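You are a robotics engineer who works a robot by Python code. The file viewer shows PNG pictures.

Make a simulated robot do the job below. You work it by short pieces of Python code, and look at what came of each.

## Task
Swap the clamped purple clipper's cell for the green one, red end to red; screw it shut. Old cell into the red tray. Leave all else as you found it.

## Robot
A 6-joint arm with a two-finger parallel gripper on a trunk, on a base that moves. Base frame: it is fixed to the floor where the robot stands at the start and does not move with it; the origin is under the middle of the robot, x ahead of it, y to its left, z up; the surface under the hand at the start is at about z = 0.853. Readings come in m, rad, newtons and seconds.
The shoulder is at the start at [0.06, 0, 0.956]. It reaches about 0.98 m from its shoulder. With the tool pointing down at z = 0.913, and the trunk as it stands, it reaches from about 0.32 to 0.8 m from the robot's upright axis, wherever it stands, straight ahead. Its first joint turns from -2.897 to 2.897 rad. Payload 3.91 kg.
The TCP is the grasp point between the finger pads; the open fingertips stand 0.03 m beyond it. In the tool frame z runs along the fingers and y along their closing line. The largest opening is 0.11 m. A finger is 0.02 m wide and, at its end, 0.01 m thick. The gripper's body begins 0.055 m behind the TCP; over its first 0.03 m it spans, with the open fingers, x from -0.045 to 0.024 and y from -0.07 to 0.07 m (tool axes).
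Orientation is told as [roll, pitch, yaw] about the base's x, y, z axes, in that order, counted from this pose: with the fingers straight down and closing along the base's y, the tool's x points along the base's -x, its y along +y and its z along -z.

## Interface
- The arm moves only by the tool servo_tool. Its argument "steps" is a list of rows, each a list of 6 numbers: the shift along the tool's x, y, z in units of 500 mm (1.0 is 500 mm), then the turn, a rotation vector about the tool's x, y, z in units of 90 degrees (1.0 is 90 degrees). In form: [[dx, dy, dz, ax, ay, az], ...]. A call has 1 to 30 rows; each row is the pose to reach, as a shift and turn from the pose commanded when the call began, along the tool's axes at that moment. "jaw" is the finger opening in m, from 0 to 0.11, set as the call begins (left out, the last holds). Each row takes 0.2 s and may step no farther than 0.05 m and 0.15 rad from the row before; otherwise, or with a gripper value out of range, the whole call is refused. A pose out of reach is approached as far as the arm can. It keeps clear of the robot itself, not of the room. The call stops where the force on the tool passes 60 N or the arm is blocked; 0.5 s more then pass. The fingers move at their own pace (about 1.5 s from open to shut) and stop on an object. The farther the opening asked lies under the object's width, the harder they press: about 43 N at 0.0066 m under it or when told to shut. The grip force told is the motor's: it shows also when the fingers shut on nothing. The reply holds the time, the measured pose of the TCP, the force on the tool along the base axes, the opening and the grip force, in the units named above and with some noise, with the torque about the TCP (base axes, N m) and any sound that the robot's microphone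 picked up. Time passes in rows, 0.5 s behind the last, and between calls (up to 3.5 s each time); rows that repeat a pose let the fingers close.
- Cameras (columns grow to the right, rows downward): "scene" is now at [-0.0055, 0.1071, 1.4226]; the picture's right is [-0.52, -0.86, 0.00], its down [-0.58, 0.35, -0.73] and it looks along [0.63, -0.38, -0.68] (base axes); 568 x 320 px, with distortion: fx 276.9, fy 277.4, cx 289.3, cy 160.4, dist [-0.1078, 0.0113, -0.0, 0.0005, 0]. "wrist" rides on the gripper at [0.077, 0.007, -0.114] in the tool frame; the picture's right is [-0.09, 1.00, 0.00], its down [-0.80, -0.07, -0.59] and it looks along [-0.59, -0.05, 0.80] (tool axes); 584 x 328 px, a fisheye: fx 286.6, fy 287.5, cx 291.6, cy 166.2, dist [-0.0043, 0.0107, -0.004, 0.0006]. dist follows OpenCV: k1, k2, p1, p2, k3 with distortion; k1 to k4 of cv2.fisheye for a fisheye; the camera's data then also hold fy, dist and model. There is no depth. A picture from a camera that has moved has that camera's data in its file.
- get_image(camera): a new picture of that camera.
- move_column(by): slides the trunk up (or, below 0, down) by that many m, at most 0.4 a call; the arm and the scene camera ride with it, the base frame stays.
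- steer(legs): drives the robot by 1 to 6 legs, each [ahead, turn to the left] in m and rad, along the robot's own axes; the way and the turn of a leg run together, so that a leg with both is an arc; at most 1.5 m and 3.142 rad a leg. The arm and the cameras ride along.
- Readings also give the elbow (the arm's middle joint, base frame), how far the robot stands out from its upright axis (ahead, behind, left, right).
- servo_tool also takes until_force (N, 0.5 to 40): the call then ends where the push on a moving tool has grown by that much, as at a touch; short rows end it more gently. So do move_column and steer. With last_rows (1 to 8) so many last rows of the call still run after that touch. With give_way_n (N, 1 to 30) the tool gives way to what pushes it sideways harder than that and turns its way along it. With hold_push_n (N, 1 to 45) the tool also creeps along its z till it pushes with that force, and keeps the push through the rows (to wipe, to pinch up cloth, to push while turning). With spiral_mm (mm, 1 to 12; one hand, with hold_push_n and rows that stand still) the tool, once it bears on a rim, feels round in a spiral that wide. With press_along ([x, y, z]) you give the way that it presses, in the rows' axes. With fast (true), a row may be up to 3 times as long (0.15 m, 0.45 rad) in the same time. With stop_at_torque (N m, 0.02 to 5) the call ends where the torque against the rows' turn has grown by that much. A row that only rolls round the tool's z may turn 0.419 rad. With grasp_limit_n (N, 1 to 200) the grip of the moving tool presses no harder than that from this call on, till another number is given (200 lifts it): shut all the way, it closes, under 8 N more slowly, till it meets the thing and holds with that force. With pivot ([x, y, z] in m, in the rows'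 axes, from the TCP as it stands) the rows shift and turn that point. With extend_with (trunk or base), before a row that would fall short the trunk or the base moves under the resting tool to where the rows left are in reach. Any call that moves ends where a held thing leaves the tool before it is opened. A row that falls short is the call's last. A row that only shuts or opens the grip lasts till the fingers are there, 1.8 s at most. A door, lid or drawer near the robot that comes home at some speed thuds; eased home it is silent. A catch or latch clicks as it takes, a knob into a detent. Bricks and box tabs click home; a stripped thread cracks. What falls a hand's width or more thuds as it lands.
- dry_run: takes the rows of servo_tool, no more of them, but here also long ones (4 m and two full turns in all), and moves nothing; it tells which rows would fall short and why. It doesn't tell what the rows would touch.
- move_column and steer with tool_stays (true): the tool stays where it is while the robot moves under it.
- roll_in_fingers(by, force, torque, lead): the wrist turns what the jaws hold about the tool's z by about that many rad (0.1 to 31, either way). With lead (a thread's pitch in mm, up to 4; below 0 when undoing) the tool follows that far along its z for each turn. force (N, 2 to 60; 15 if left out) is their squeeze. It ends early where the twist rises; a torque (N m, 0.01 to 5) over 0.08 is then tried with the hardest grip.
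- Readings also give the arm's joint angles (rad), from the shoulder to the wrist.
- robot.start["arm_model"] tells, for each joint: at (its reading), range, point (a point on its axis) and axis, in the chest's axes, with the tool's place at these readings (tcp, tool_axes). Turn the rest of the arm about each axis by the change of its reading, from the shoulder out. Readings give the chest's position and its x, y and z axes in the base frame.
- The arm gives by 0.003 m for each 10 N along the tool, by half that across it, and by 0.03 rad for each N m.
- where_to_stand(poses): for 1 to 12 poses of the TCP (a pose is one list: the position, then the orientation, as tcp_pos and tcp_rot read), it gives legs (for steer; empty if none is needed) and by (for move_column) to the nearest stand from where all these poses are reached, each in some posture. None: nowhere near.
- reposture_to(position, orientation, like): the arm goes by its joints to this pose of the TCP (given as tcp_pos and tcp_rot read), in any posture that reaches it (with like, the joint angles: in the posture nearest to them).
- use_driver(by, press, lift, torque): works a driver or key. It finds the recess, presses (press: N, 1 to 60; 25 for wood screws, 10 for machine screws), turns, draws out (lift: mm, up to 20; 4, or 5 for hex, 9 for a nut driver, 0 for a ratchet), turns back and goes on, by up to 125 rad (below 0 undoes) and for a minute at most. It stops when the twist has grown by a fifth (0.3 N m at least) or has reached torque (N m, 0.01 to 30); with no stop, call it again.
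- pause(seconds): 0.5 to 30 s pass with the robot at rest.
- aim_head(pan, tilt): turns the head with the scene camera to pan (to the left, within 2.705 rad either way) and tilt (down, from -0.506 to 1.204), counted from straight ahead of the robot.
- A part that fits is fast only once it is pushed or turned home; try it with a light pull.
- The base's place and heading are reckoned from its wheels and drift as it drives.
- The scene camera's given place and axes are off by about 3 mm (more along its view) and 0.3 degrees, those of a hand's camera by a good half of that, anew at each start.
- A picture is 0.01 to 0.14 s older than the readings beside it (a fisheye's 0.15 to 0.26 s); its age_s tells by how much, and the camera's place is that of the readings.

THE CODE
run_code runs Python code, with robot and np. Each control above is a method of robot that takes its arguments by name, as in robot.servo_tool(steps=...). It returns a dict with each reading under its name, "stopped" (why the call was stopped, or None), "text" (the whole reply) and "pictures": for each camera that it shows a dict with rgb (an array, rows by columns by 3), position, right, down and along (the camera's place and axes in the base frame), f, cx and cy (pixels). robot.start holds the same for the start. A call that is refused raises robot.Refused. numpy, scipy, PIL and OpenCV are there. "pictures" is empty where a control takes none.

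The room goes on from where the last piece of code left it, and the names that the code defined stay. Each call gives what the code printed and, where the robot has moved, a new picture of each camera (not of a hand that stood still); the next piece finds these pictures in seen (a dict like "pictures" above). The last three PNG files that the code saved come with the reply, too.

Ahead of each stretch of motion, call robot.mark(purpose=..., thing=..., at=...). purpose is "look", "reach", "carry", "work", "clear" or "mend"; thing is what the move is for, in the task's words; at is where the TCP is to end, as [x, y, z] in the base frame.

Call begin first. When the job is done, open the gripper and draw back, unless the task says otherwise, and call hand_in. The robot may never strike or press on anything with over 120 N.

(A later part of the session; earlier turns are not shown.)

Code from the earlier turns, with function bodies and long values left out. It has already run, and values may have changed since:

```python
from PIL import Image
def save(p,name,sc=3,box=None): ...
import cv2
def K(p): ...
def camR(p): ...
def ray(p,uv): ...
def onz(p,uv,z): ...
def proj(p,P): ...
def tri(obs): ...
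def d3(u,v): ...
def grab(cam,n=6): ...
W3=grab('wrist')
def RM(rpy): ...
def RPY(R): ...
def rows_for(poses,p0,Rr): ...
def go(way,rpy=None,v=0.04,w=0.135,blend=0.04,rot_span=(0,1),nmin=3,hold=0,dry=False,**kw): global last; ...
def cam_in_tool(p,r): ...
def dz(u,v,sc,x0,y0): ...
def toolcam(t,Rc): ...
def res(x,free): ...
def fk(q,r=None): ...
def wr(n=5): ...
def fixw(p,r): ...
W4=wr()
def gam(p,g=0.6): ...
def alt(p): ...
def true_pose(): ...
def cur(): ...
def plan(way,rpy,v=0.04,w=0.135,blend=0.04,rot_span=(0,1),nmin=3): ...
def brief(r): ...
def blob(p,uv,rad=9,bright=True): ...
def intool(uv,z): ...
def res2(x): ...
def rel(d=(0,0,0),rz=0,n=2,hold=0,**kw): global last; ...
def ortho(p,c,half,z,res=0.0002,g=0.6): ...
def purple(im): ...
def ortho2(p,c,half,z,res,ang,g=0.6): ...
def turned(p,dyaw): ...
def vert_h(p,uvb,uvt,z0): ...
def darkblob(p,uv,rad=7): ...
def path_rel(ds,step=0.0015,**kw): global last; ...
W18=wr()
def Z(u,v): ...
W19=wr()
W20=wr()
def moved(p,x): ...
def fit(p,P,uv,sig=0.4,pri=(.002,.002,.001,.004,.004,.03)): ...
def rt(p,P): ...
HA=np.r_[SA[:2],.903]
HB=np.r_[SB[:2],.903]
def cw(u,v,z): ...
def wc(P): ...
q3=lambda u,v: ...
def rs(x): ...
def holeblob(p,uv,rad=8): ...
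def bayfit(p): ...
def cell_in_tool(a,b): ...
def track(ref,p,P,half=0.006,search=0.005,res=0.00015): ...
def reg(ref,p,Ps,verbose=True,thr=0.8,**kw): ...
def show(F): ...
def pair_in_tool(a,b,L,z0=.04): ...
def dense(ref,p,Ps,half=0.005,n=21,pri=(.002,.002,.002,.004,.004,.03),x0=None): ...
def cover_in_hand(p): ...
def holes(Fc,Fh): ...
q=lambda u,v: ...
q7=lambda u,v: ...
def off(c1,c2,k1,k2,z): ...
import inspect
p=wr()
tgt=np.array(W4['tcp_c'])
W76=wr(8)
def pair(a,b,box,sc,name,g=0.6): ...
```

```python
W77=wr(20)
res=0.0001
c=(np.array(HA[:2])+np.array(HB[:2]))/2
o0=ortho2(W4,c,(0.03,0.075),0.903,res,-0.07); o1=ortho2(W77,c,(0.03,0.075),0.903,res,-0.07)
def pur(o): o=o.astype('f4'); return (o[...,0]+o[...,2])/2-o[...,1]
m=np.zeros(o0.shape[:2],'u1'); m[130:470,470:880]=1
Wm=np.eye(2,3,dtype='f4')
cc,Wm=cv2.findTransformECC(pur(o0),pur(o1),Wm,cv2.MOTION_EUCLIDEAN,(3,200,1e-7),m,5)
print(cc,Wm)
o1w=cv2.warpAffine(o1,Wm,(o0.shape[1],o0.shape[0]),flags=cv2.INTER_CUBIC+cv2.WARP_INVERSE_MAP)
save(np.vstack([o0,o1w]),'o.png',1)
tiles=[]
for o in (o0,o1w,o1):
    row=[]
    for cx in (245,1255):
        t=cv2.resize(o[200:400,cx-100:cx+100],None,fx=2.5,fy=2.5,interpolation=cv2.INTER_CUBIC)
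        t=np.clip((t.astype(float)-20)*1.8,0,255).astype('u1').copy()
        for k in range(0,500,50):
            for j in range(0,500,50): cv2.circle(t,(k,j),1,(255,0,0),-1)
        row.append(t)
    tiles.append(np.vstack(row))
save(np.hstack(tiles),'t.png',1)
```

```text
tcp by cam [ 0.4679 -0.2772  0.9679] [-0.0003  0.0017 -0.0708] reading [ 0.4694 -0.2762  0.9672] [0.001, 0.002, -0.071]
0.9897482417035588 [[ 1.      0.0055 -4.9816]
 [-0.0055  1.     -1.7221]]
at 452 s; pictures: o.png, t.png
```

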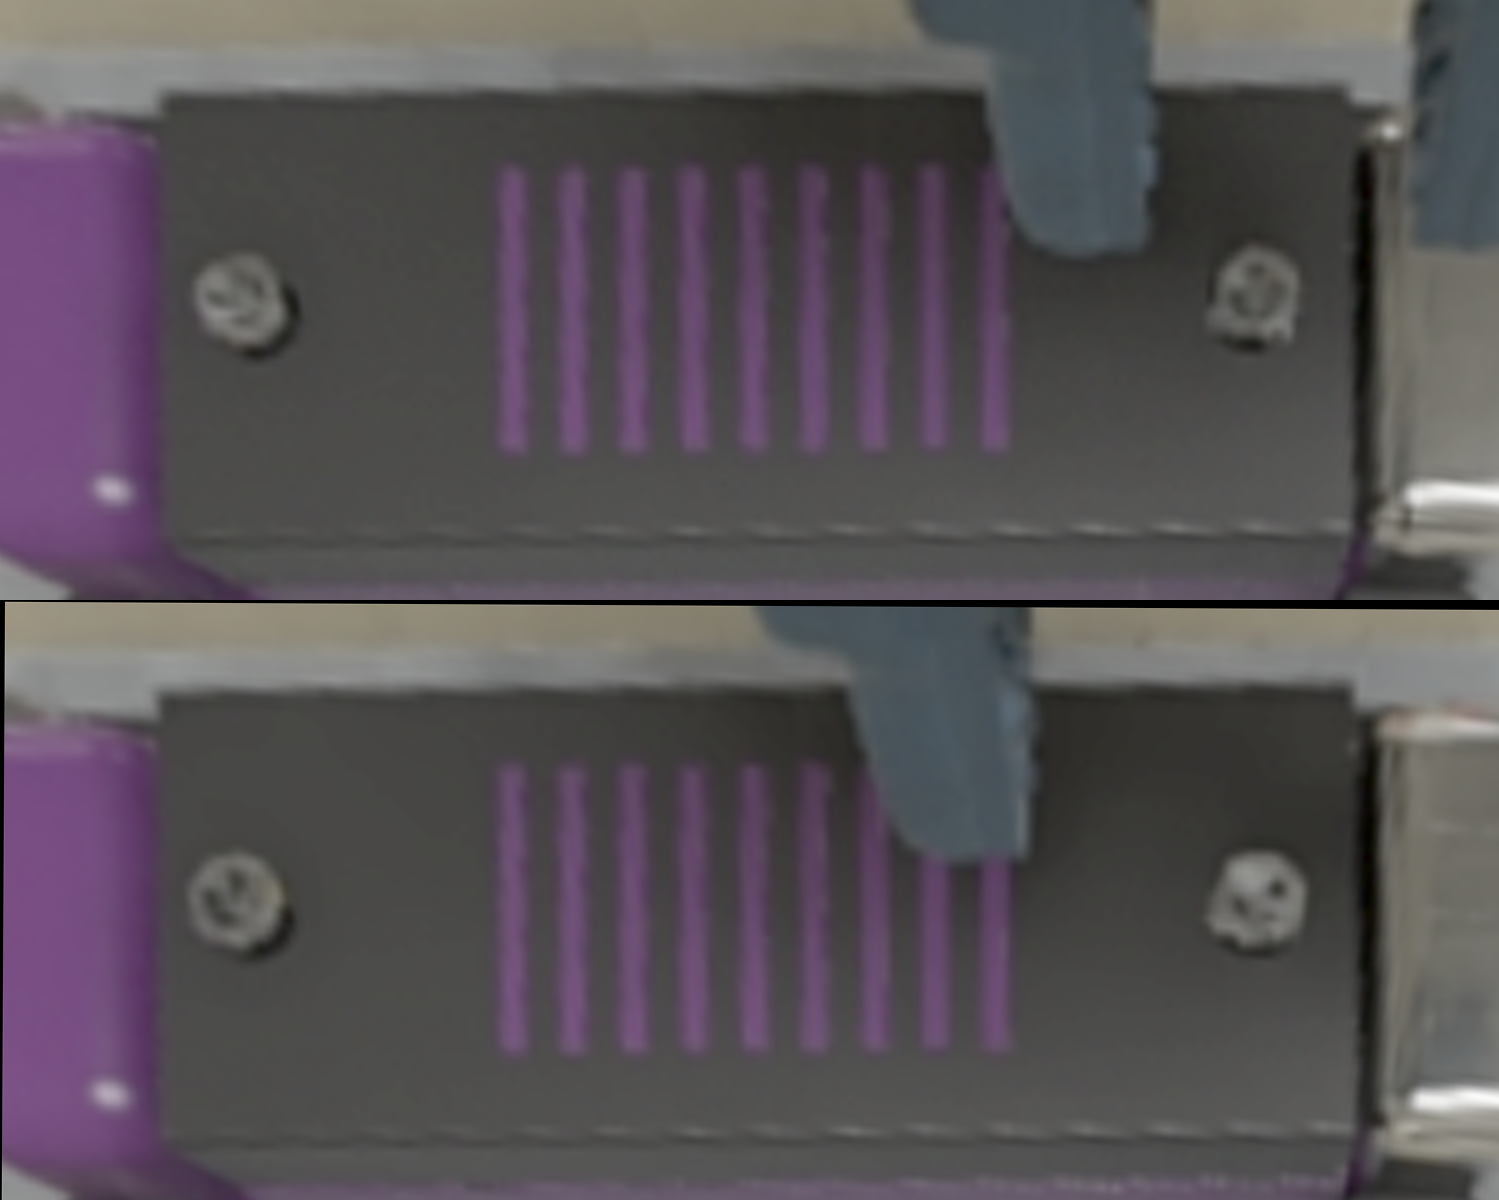

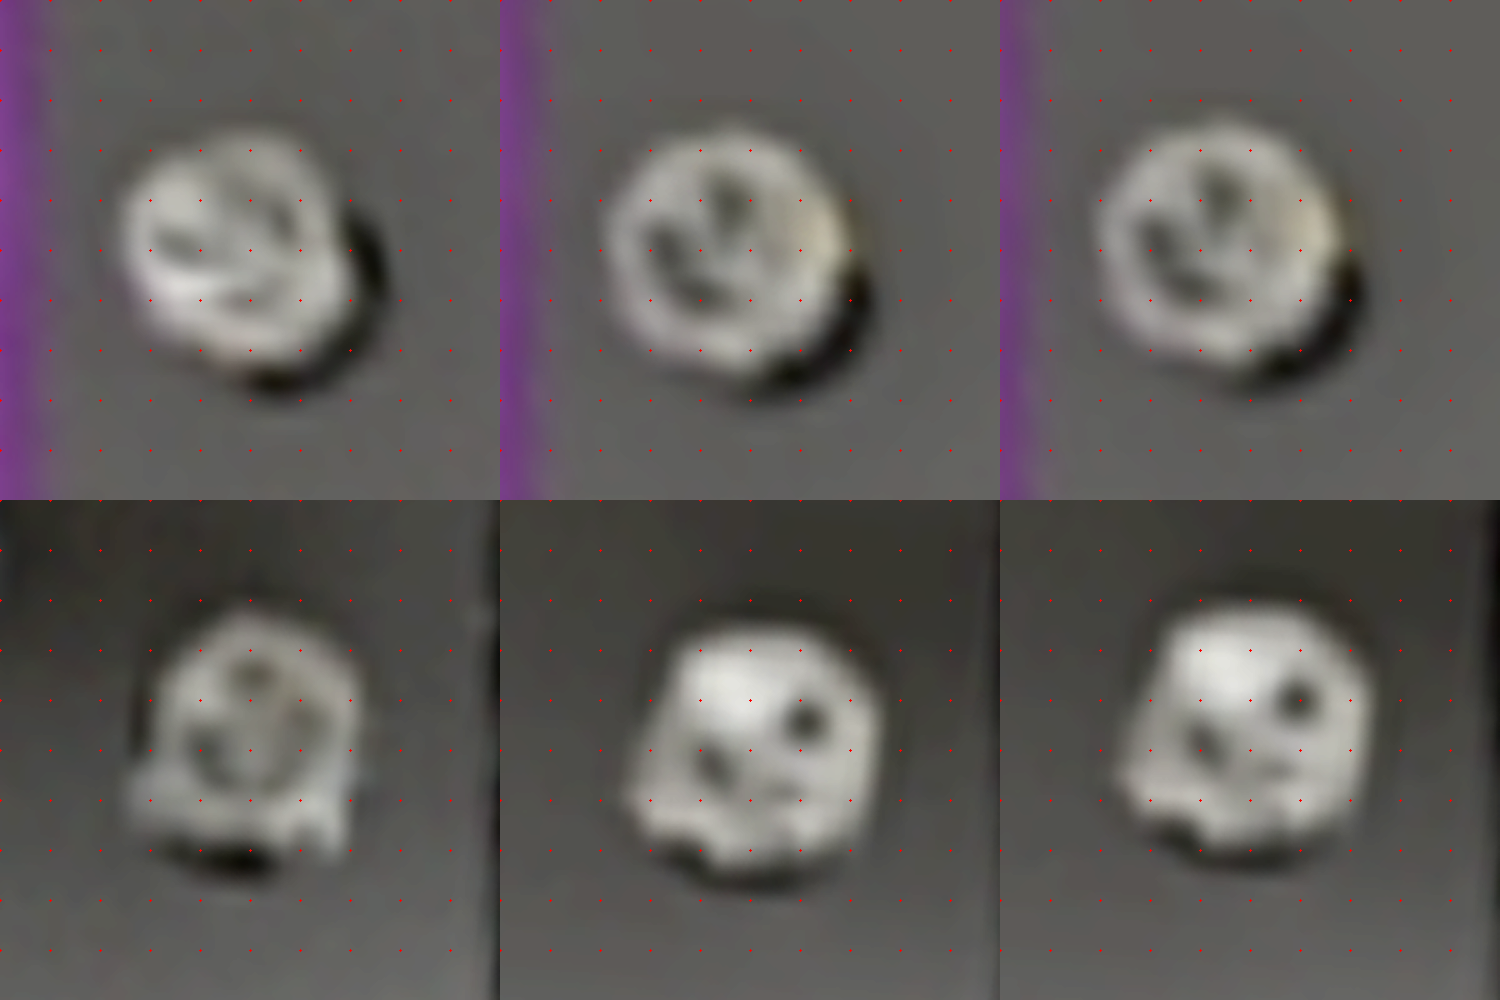

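```python
robot.mark(purpose="reach",thing="clipper's second cover screw",at=[float(HB[0]),float(HB[1]),0.9345])
go([[HB[0],HB[1],0.962],[HB[0],HB[1],0.9415]],[0,0,-0.07],v=0.025,blend=0.02,jaw=0.016)
W78=wr(8)
save(gam(W78,0.6),'b.png',14,(255,80,335,160))
```

```text
t 454.1 pos [0.4788, -0.1747, 0.9391] rot [-0.001, 0.002, -0.071] F [0.2, 0.0, 0.3] T [-0.04, 0.0, -0.01] open 0.016 grip 0.1 stop None
    joint angles: [-0.75, 0.182, 0.0, 2.054, 0.0, 0.911, 0.497]
    joints allow a turn about the tool's z of: [2.443, -3.491]
    TRUE tcp [ 0.4778 -0.1754  0.9384] rpy [-0.0023  0.0033 -0.0719] tip [ 0.4777 -0.1755  0.9084]
tcp by cam [ 0.4778 -0.1754  0.9384] [-0.0023  0.0033 -0.0719] reading [ 0.4788 -0.1747  0.9391] [-0.001, 0.002, -0.071]
at 454 s; pictures: scene, wrist, b.png
```

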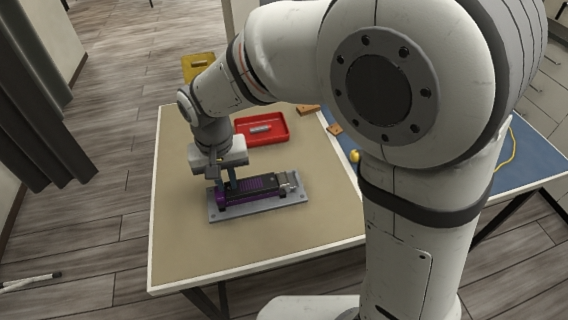

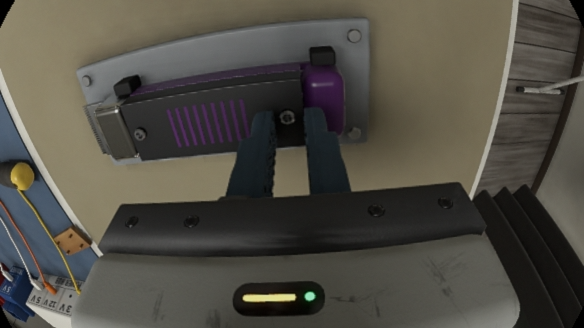

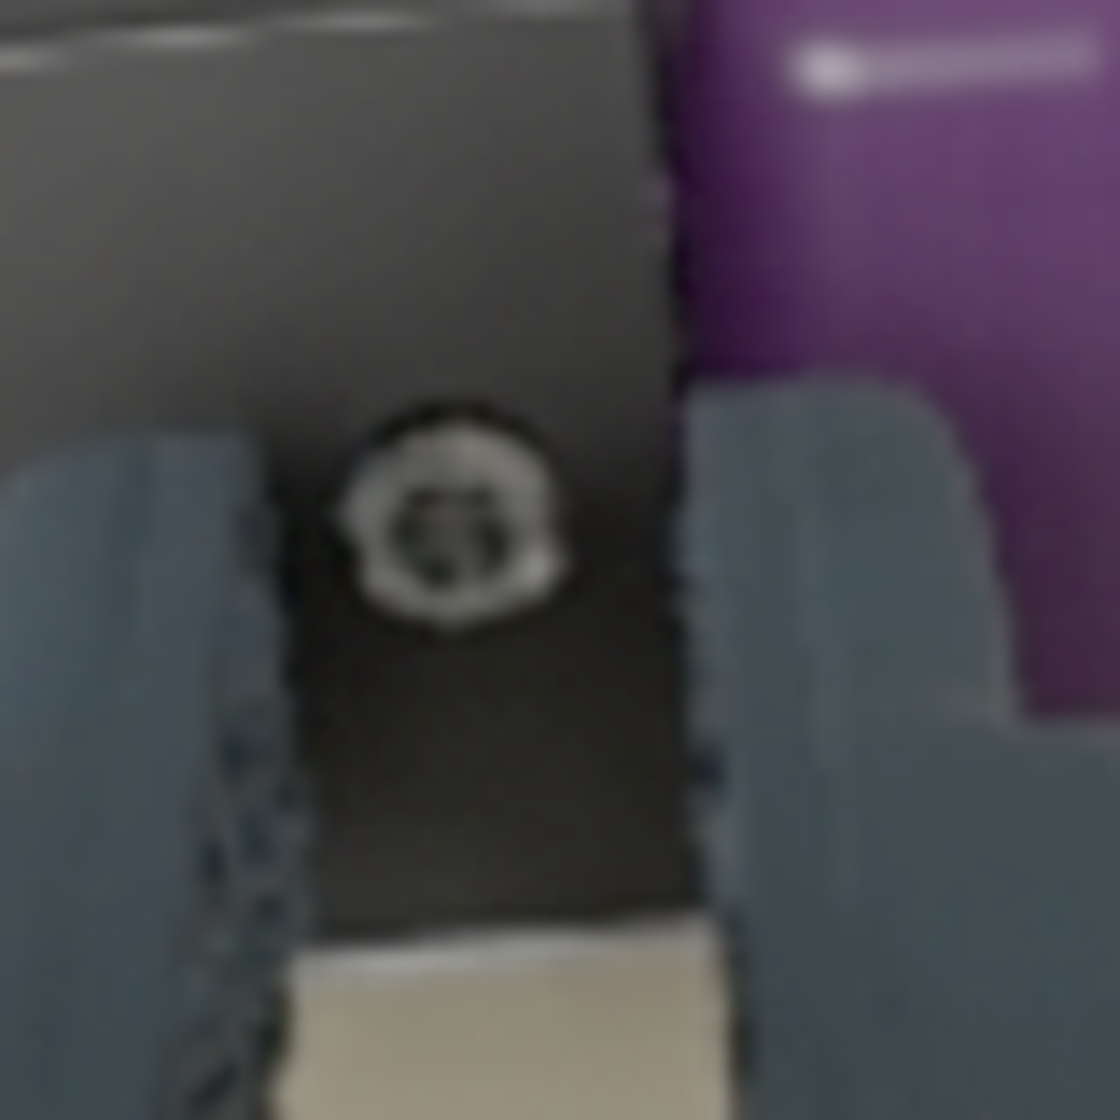

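```python
print(Z(452,530), intool(Z(452,530),0.0318), intool((289.3,126.6),0.0275), onz(W78,Z(452,530),0.9066))
for i in range(4,79):
    W=globals().get('W%d'%i)
    if W is not None and 'tcp_c' in W and np.linalg.norm(W['tcp_c'][:2]-np.array(HB[:2]))<0.02: print(i,W['tcp_c'],RPY(W['Rt_c']))
print(intool((289.5,124.5),0.0279))
```

```text
(286.82142857142856, 117.39285714285714) [ 0.0036 -0.0011  0.0318] [-0.0003 -0.      0.0275] [ 0.4741 -0.1764  0.9066]
18 [ 0.4744 -0.1743  0.9411] [ 0.0016 -0.0037 -0.0003]
19 [ 0.4783 -0.1787  0.9325] [ 0.0016 -0.0035 -0.0019]
20 [ 0.4749 -0.1768  0.9332] [ 0.0018 -0.0021 -0.0014]
21 [ 0.4757 -0.177   0.9378] [-0.0029 -0.0097 -0.1111]
22 [ 0.4755 -0.1767  0.9419] [0.0024 0.0059 3.044 ]
23 [ 0.4742 -0.1754  0.9637] [0.0021 0.0059 3.0435]
60 [ 0.4791 -0.1756  0.9641] [ 0.0044 -0.0006  1.5002]
61 [ 0.4741 -0.1763  0.9529] [ 0.006  -0.0007  1.5012]
62 [ 0.4761 -0.1754  0.9352] [ 0.0051 -0.0028  1.5008]
63 [ 0.475  -0.1777  0.9359] [-0.0019  0.0007 -2.1082]
64 [ 0.4746 -0.1761  0.9327] [-0.0005 -0.001  -1.0345]
65 [ 0.4756 -0.1762  0.9341] [ 0.0012 -0.0007 -1.4551]
78 [ 0.4778 -0.1754  0.9384] [-0.0023  0.0033 -0.0719]
[0.0009 0.0002 0.0279]
at 454 s; pictures: none, as the robot has not moved
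```

```python
rel((-0.0033,-0.0010,-0.0040),n=3,until_force=4)
W79=wr(8)
save(gam(W79,0.6),'b.png',14,(255,80,335,160))
```

```text
t 455.2 pos [0.4745, -0.1761, 0.9349] rot [-0.001, 0.002, -0.071] F [-0.1, 0.1, 0.5] T [0.01, -0.03, -0.01] open 0.016 grip 0.0 stop None
    joint angles: [-0.752, 0.176, 0.0, 2.073, 0.0, 0.895, 0.497]
    joints allow a turn about the tool's z of: [2.443, -3.491]
    TRUE tcp [ 0.4734 -0.1756  0.936 ] rpy [-0.0008  0.0018 -0.072 ] tip [ 0.4733 -0.1756  0.906 ]
tcp by cam [ 0.4734 -0.1756  0.936 ] [-0.0008  0.0018 -0.072 ] reading [ 0.4745 -0.1761  0.9349] [-0.001, 0.002, -0.071]
at 455 s; pictures: scene, wrist, b.png
```

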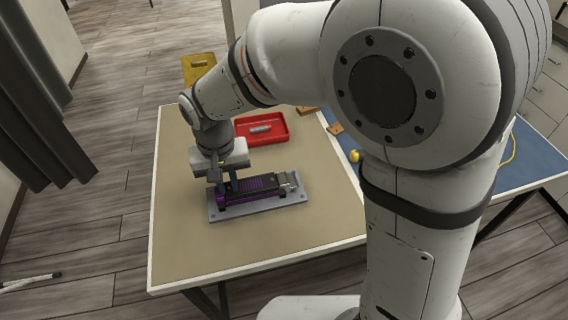

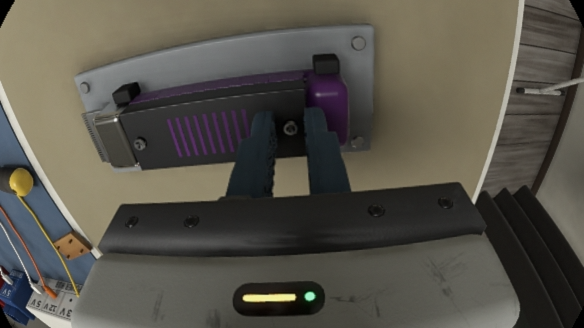

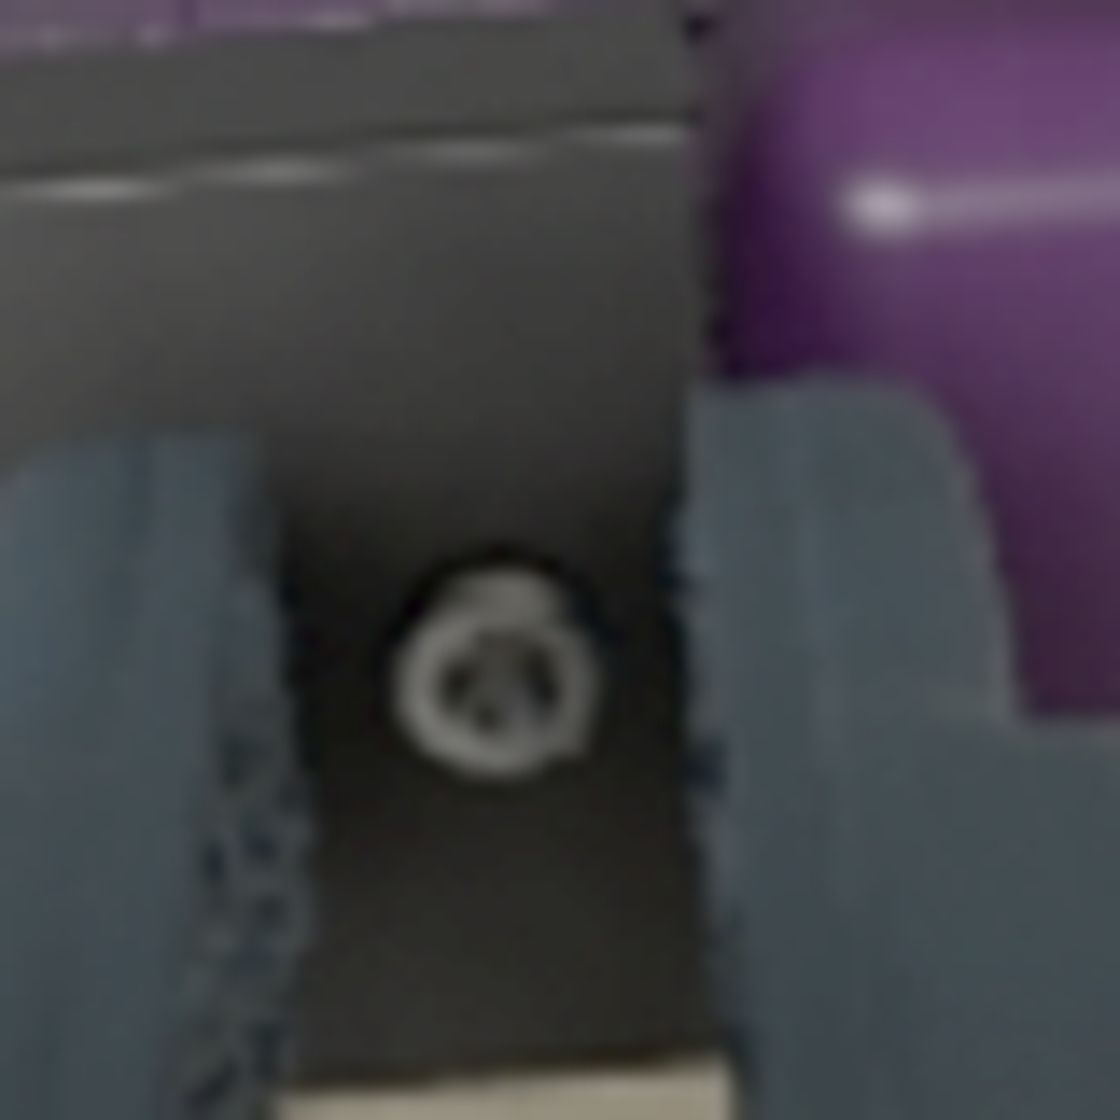

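```python
from scipy.optimize import least_squares
def rel_height(Wa,Wb):
    res=0.0002
    a=ortho2(Wa,c,(0.03,0.075),0.903,res,-0.07); b=ortho2(Wb,c,(0.03,0.075),0.903,res,-0.07)
    return a,b
ims=[ortho2(W,c,(0.03,0.075),0.903,0.0001,-0.07)[100:580] for W in (W20,W78,W79)]
save(np.vstack(ims),'o.png',1)
for W,n in ((W18,'18'),(W19,'19'),(W78,'78'),(W79,'79')):
    a=ortho2(W20,c,(0.03,0.075),0.903,0.0001,-0.07); b=ortho2(W,c,(0.03,0.075),0.903,0.0001,-0.07)
    m=np.zeros(a.shape[:2],'u1'); m[130:490,520:1060]=1
    Wm=np.eye(2,3,dtype='f4')
    cc,Wm=cv2.findTransformECC(pur(a),pur(b),Wm,cv2.MOTION_AFFINE,(3,300,1e-7),m,5)
    print(n,round(cc,3),W['tcp_c'],W['tcp'],Wm.ravel(), Wm@np.array([760,310,1])-[760,310])
print(W20['tcp_c'],W20['tcp'])
```

```text
18 0.995 [ 0.4744 -0.1743  0.9411] [ 0.4764 -0.1729  0.9407] [  0.9924   0.0015   4.946    0.0038   0.9923 -19.7674] [ -0.37  -19.231]
19 0.997 [ 0.4783 -0.1787  0.9325] [ 0.4787 -0.1772  0.9339] [  0.9948  -0.001   16.5647  -0.       0.9946 -25.6259] [ 12.3179 -27.3336]
78 0.995 [ 0.4778 -0.1754  0.9384] [ 0.4788 -0.1747  0.9391] [ 0.978   0.0006 12.9058  0.0006  0.975  -2.9708] [ -3.6672 -10.2298]
79 0.98 [ 0.4734 -0.1756  0.936 ] [ 0.4745 -0.1761  0.9349] [  1.0026  -0.0012  -1.8374  -0.0144   0.9975 -11.4129] [ -0.247  -23.1181]
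[ 0.4749 -0.1768  0.9332] [ 0.4769 -0.1763  0.9331]
at 455 s; pictures: o.png
```

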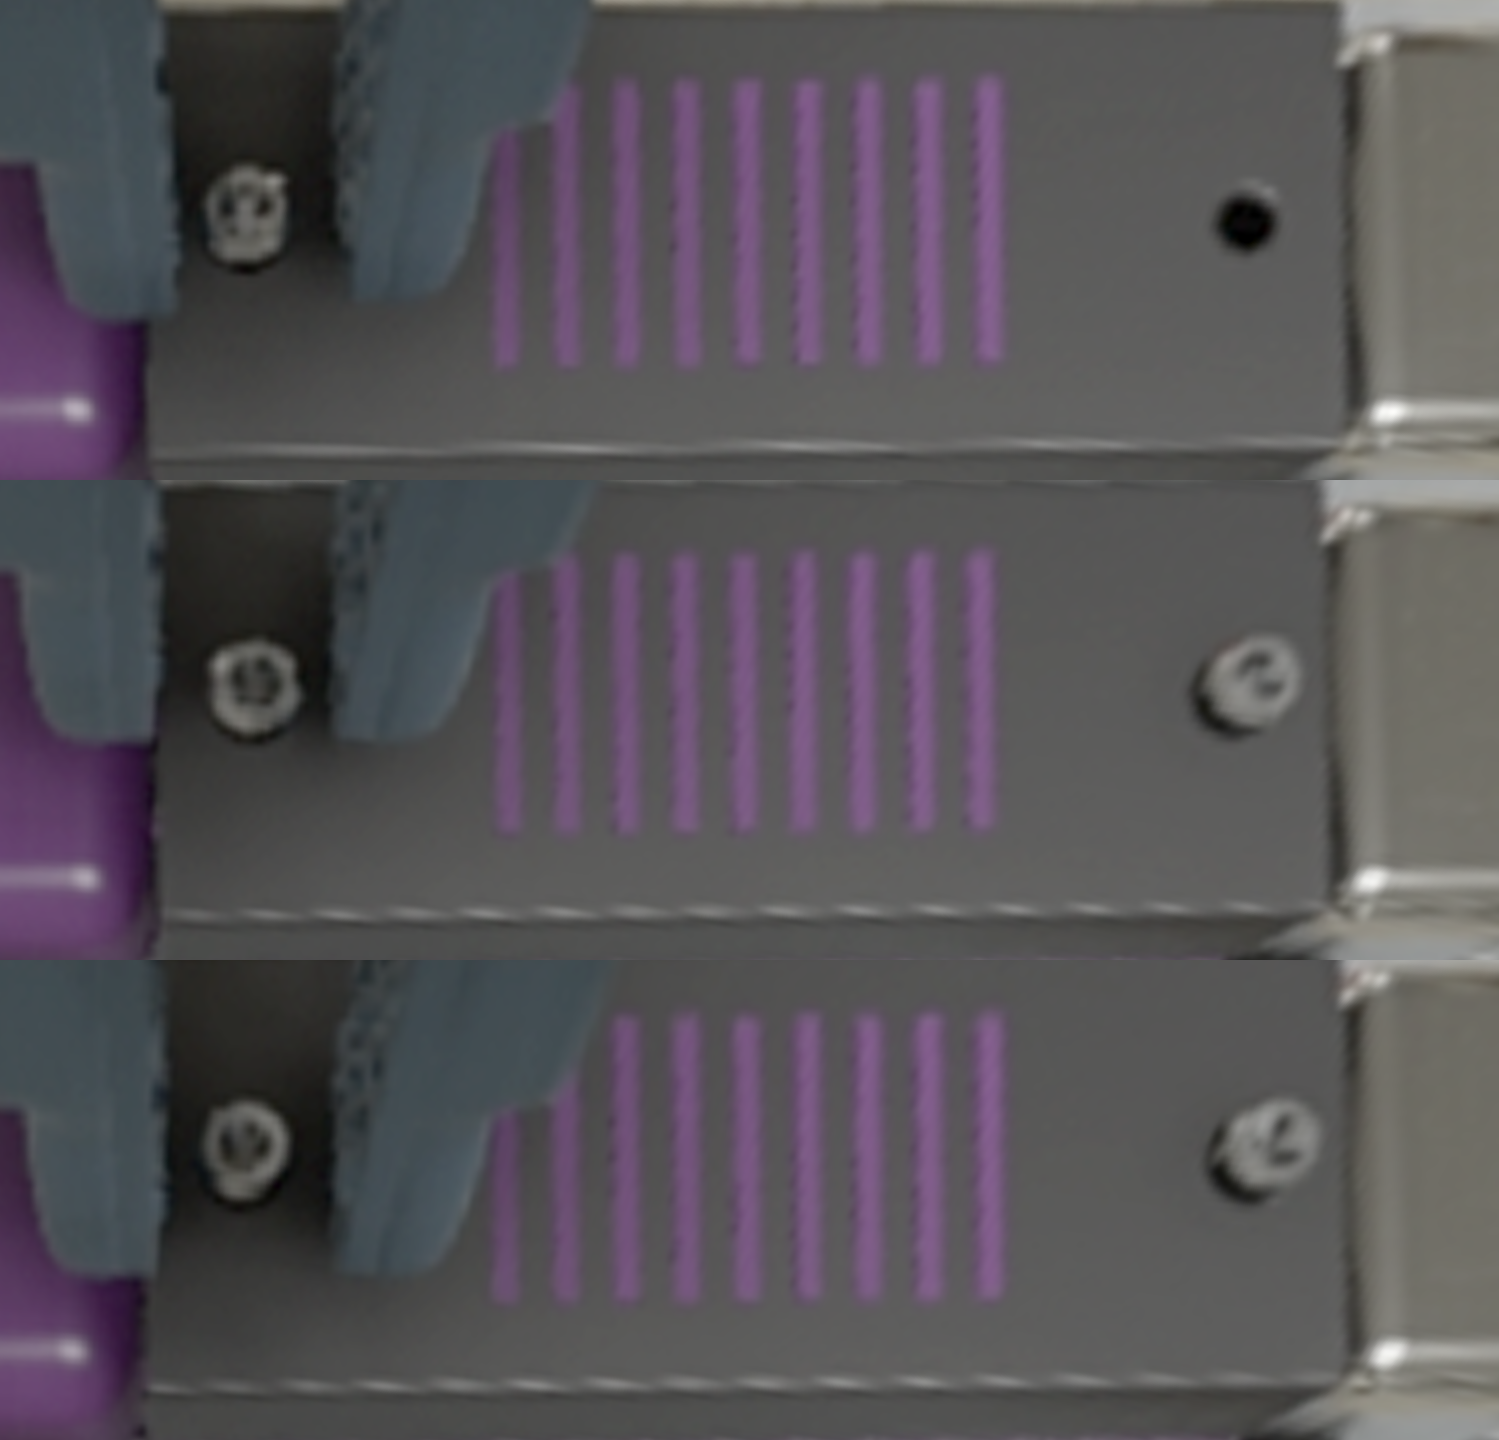

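```python
rel((0.0024,0.0,-0.0015),n=3,until_force=4)
W80=wr(8)
save(gam(W80,0.6),'b.png',14,(255,80,335,160))
def reg(W):
    a=ortho2(W19,c,(0.03,0.075),0.903,0.0001,-0.07); b=ortho2(W,c,(0.03,0.075),0.903,0.0001,-0.07)
    m=np.zeros(a.shape[:2],'u1'); m[110:490,590:1060]=1
    Wm=np.eye(2,3,dtype='f4')
    cc,Wm=cv2.findTransformECC(pur(a),pur(b),Wm,cv2.MOTION_AFFINE,(3,300,1e-7),m,5)
    print(round(cc,3),W['tcp_c'],Wm.ravel(), Wm@np.array([760,310,1])-[760,310],'z over W19',W['tcp_c'][2]+(1/Wm[0,0]-1)*0.147-W19['tcp_c'][2])
reg(W79);reg(W80)
```

```text
t 456.2 pos [0.4776, -0.1761, 0.9323] rot [-0.001, 0.002, -0.071] F [-0.5, -0.2, 0.1] T [0.0, 0.02, -0.05] open 0.016 grip 0.0 stop None
    joint angles: [-0.75, 0.183, 0.0, 2.068, 0.0, 0.892, 0.496]
    joints allow a turn about the tool's z of: [2.443, -3.491]
    TRUE tcp [ 0.4763 -0.1764  0.9325] rpy [-0.0015  0.0042 -0.0714] tip [ 0.4762 -0.1765  0.9025]
tcp by cam [ 0.4763 -0.1764  0.9325] [-0.0015  0.0042 -0.0714] reading [ 0.4776 -0.1761  0.9323] [-0.001, 0.002, -0.071]
0.997 [ 0.4734 -0.1756  0.936 ] [  1.0085   0.0004 -19.3059  -0.0012   1.0071   1.5649] [-12.7554   2.8876] z over W19 0.00227113397023615
0.997 [ 0.4763 -0.1764  0.9325] [  0.9973   0.0023 -13.8545  -0.0009   0.9952  -3.6839] [-15.207   -5.8909] z over W19 0.00042934757790535905
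at 456 s; pictures: scene, wrist, b.png
```

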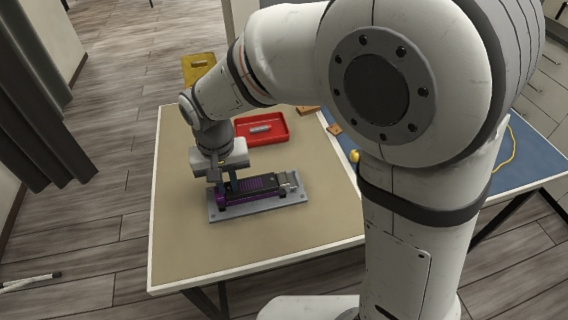

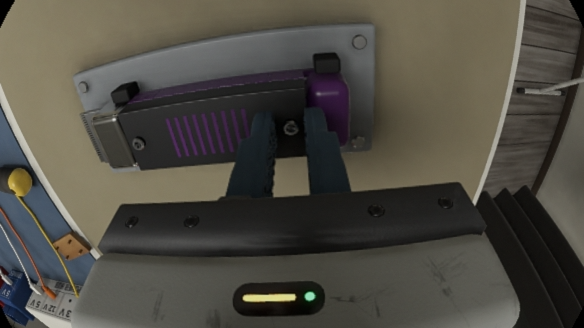

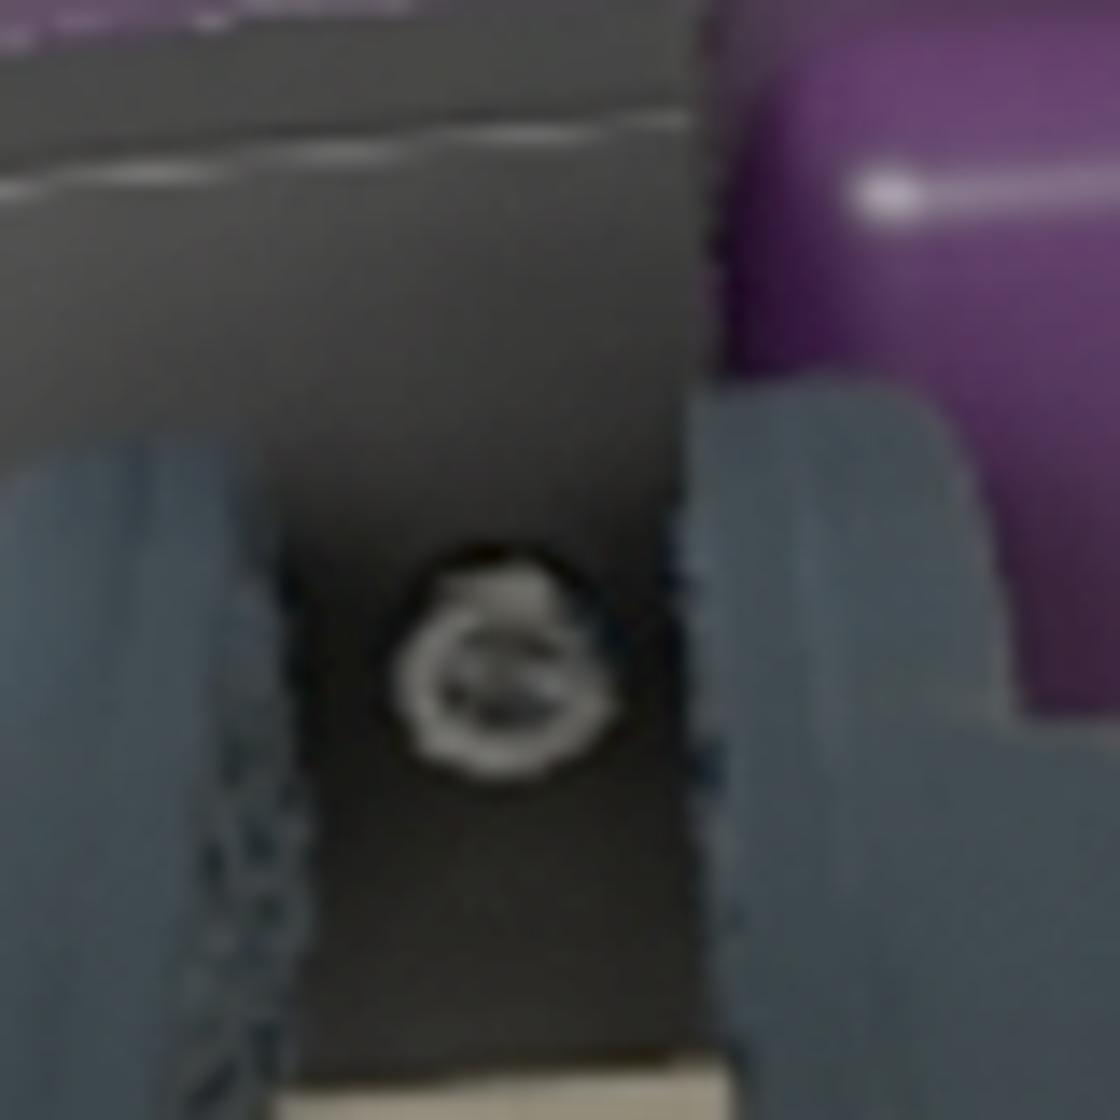

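```python
robot.mark(purpose="work",thing="clipper's second cover screw",at=[0.4763,-0.1760,0.933])
last=robot.roll_in_fingers(by=10,force=20,torque=0.15,lead=0.1)
print(last['text'])
W81=wr(8)
save(gam(W81,0.6),'b.png',14,(255,80,335,160))
```

```text
clock: 482.4
tcp_pos: [0.4775, -0.1765, 0.9322]
tcp_rot: [0.001, -0.001, 1.356]
ft_force: [-0.5, 0.8, 0.5]
mean force: [-0.51, -0.31, 0.6]
torque: [0.0, -0.01, 0.02]
opening: 0.0155
grip_force: 0.2
joint angles: [-0.749, 0.183, 0.0, 2.072, 0.002, 0.888, -0.932]
elbow: [0.195, -0.3035, 1.3414]
trunk travel left (down, up): [-0.381, 0.229]
robot x, y, heading: [0.0383, -0.3299, -0.319]
stands out: [0.427, 0.26, 0.345, 0.263]
chest position: [0.0367, -0.3294, 0.9547]
chest axes: [[0.9476, -0.3194, 0.0], [0.3194, 0.9476, -0.0001], [0.0, 0.0, 1.0]]
head pan, tilt: [0.0, 0.85]
fingers rolled: 5.707
strokes: 6
stopped: the twist at the wrist rose to the torque asked for
tcp by cam [ 0.4774 -0.1773  0.9331] [0.0005 0.0001 1.356 ] reading [ 0.4775 -0.1765  0.9322] [0.001, -0.001, 1.356]
at 482 s; pictures: scene, wrist, b.png
```

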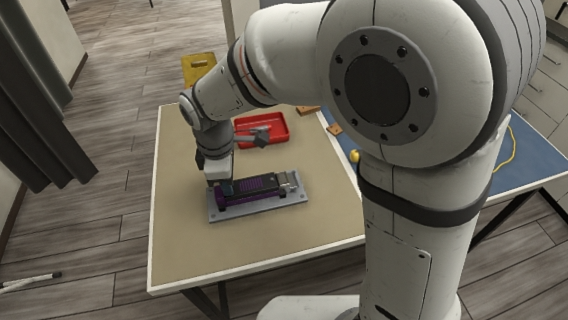

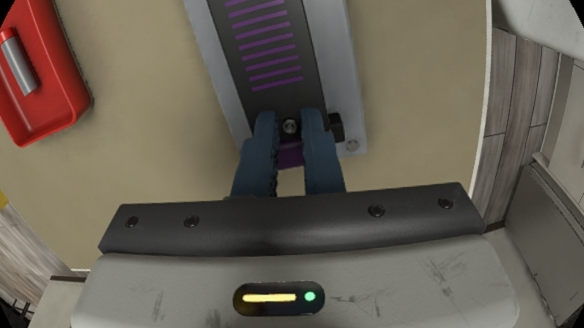

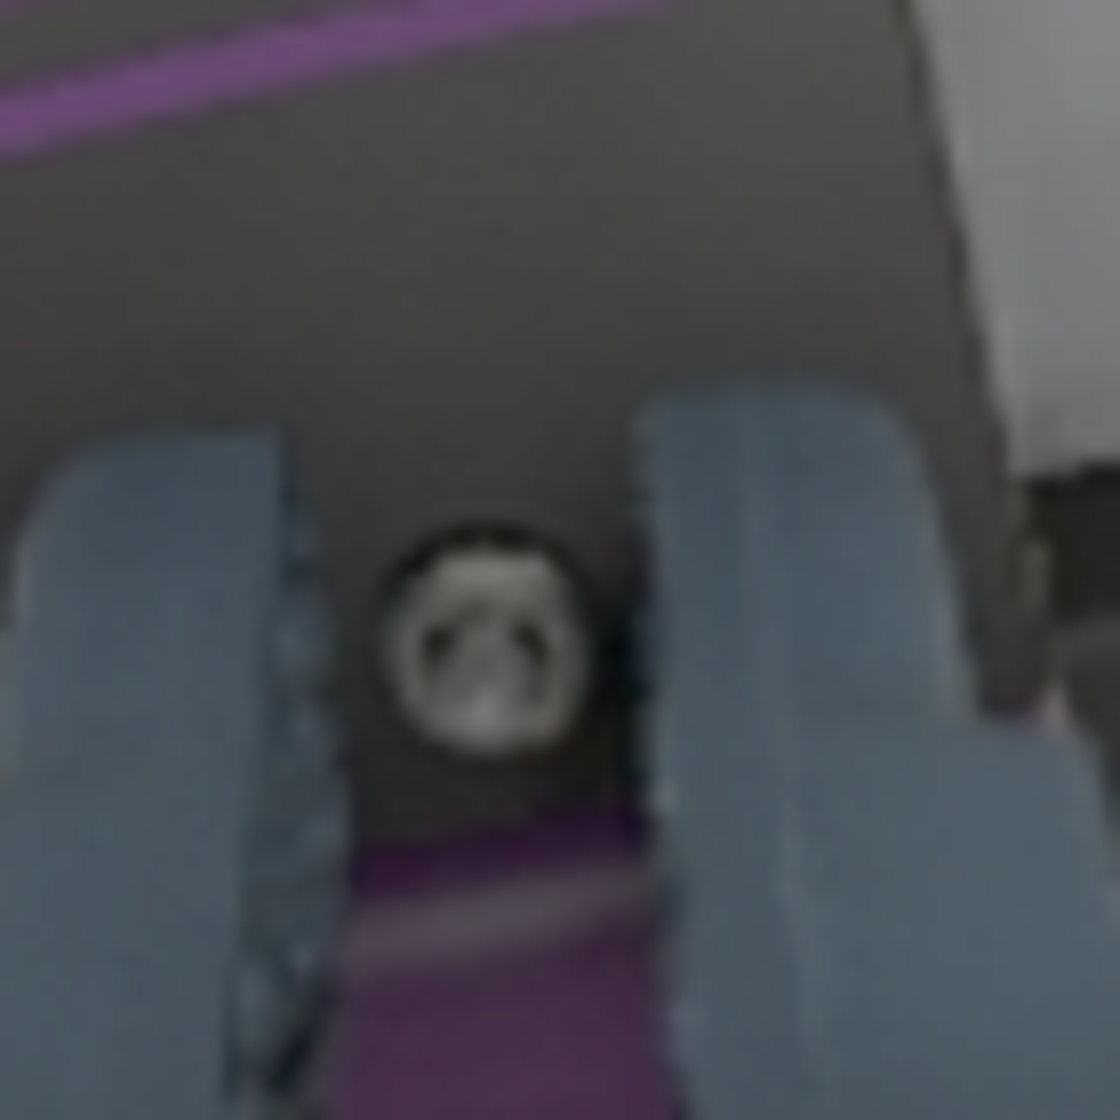

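```python
tgt=np.array(W4['tcp_c'])
robot.mark(purpose="clear",thing="clipper's second cover screw",at=[float(x) for x in tgt])
p0,_=cur()
go([[p0[0],p0[1],0.958],tgt],RPY(W4['Rt_c']),rot_span=(0.08,1),blend=0.02,jaw=0.11,grasp_limit_n=200)
W82=wr(20)
os_=[ortho2(W,c,(0.03,0.075),0.903,0.0001,-0.07) for W in (W4,W77,W82)]
out=[os_[0]]
for o in os_[1:]:
    m=np.zeros(o.shape[:2],'u1'); m[130:470,470:835]=1; m[290:470,470:1040]=1
    Wm=np.eye(2,3,dtype='f4')
    cc,Wm=cv2.findTransformECC(pur(os_[0]),pur(o),Wm,cv2.MOTION_AFFINE,(3,300,1e-7),m,5); print(cc,Wm.ravel())
    out.append(cv2.warpAffine(o,Wm,(o.shape[1],o.shape[0]),flags=cv2.INTER_CUBIC+cv2.WARP_INVERSE_MAP))
save(np.vstack([o[60:560] for o in out]),'o.png',1)
tiles=[]
for o in out:
    row=[]
    for cx in (245,1255):
        t=cv2.resize(o[200:400,cx-100:cx+100],None,fx=2.5,fy=2.5,interpolation=cv2.INTER_CUBIC)
        t=np.clip((t.astype(float)-20)*1.8,0,255).astype('u1').copy()
        for k in range(0,500,50):
            for j in range(0,500,50): cv2.circle(t,(k,j),1,(255,0,0),-1)
        row.append(t)
    tiles.append(np.vstack(row))
save(np.hstack(tiles),'t.png',1)
```

```text
t 485.7 pos [0.4678, -0.2764, 0.9677] rot [-0.001, 0.004, -0.069] F [-0.6, 0.1, -0.5] T [0.0, 0.03, 0.03] open 0.1097 grip 0.1 stop None
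    joint angles: [-0.52, 0.047, 0.0, 2.133, 0.002, 0.965, 0.264]
    joints allow a turn about the tool's z of: [2.618, -3.142]
    TRUE tcp [ 0.4659 -0.2756  0.9675] rpy [ 0.0018  0.0036 -0.0711] tip [ 0.4658 -0.2756  0.9375]
tcp by cam [ 0.4659 -0.2756  0.9675] [ 0.0018  0.0036 -0.0711] reading [ 0.4678 -0.2764  0.9677] [-0.001, 0.004, -0.069]
0.9921020154523843 [ 1.0047  0.0052 -8.0204 -0.0033  1.0079 -6.215 ]
0.9018500985223552 [  1.0006  -0.0239  18.037    0.0124   1.0031 -23.5325]
at 486 s; pictures: scene, wrist, o.png, t.png
```

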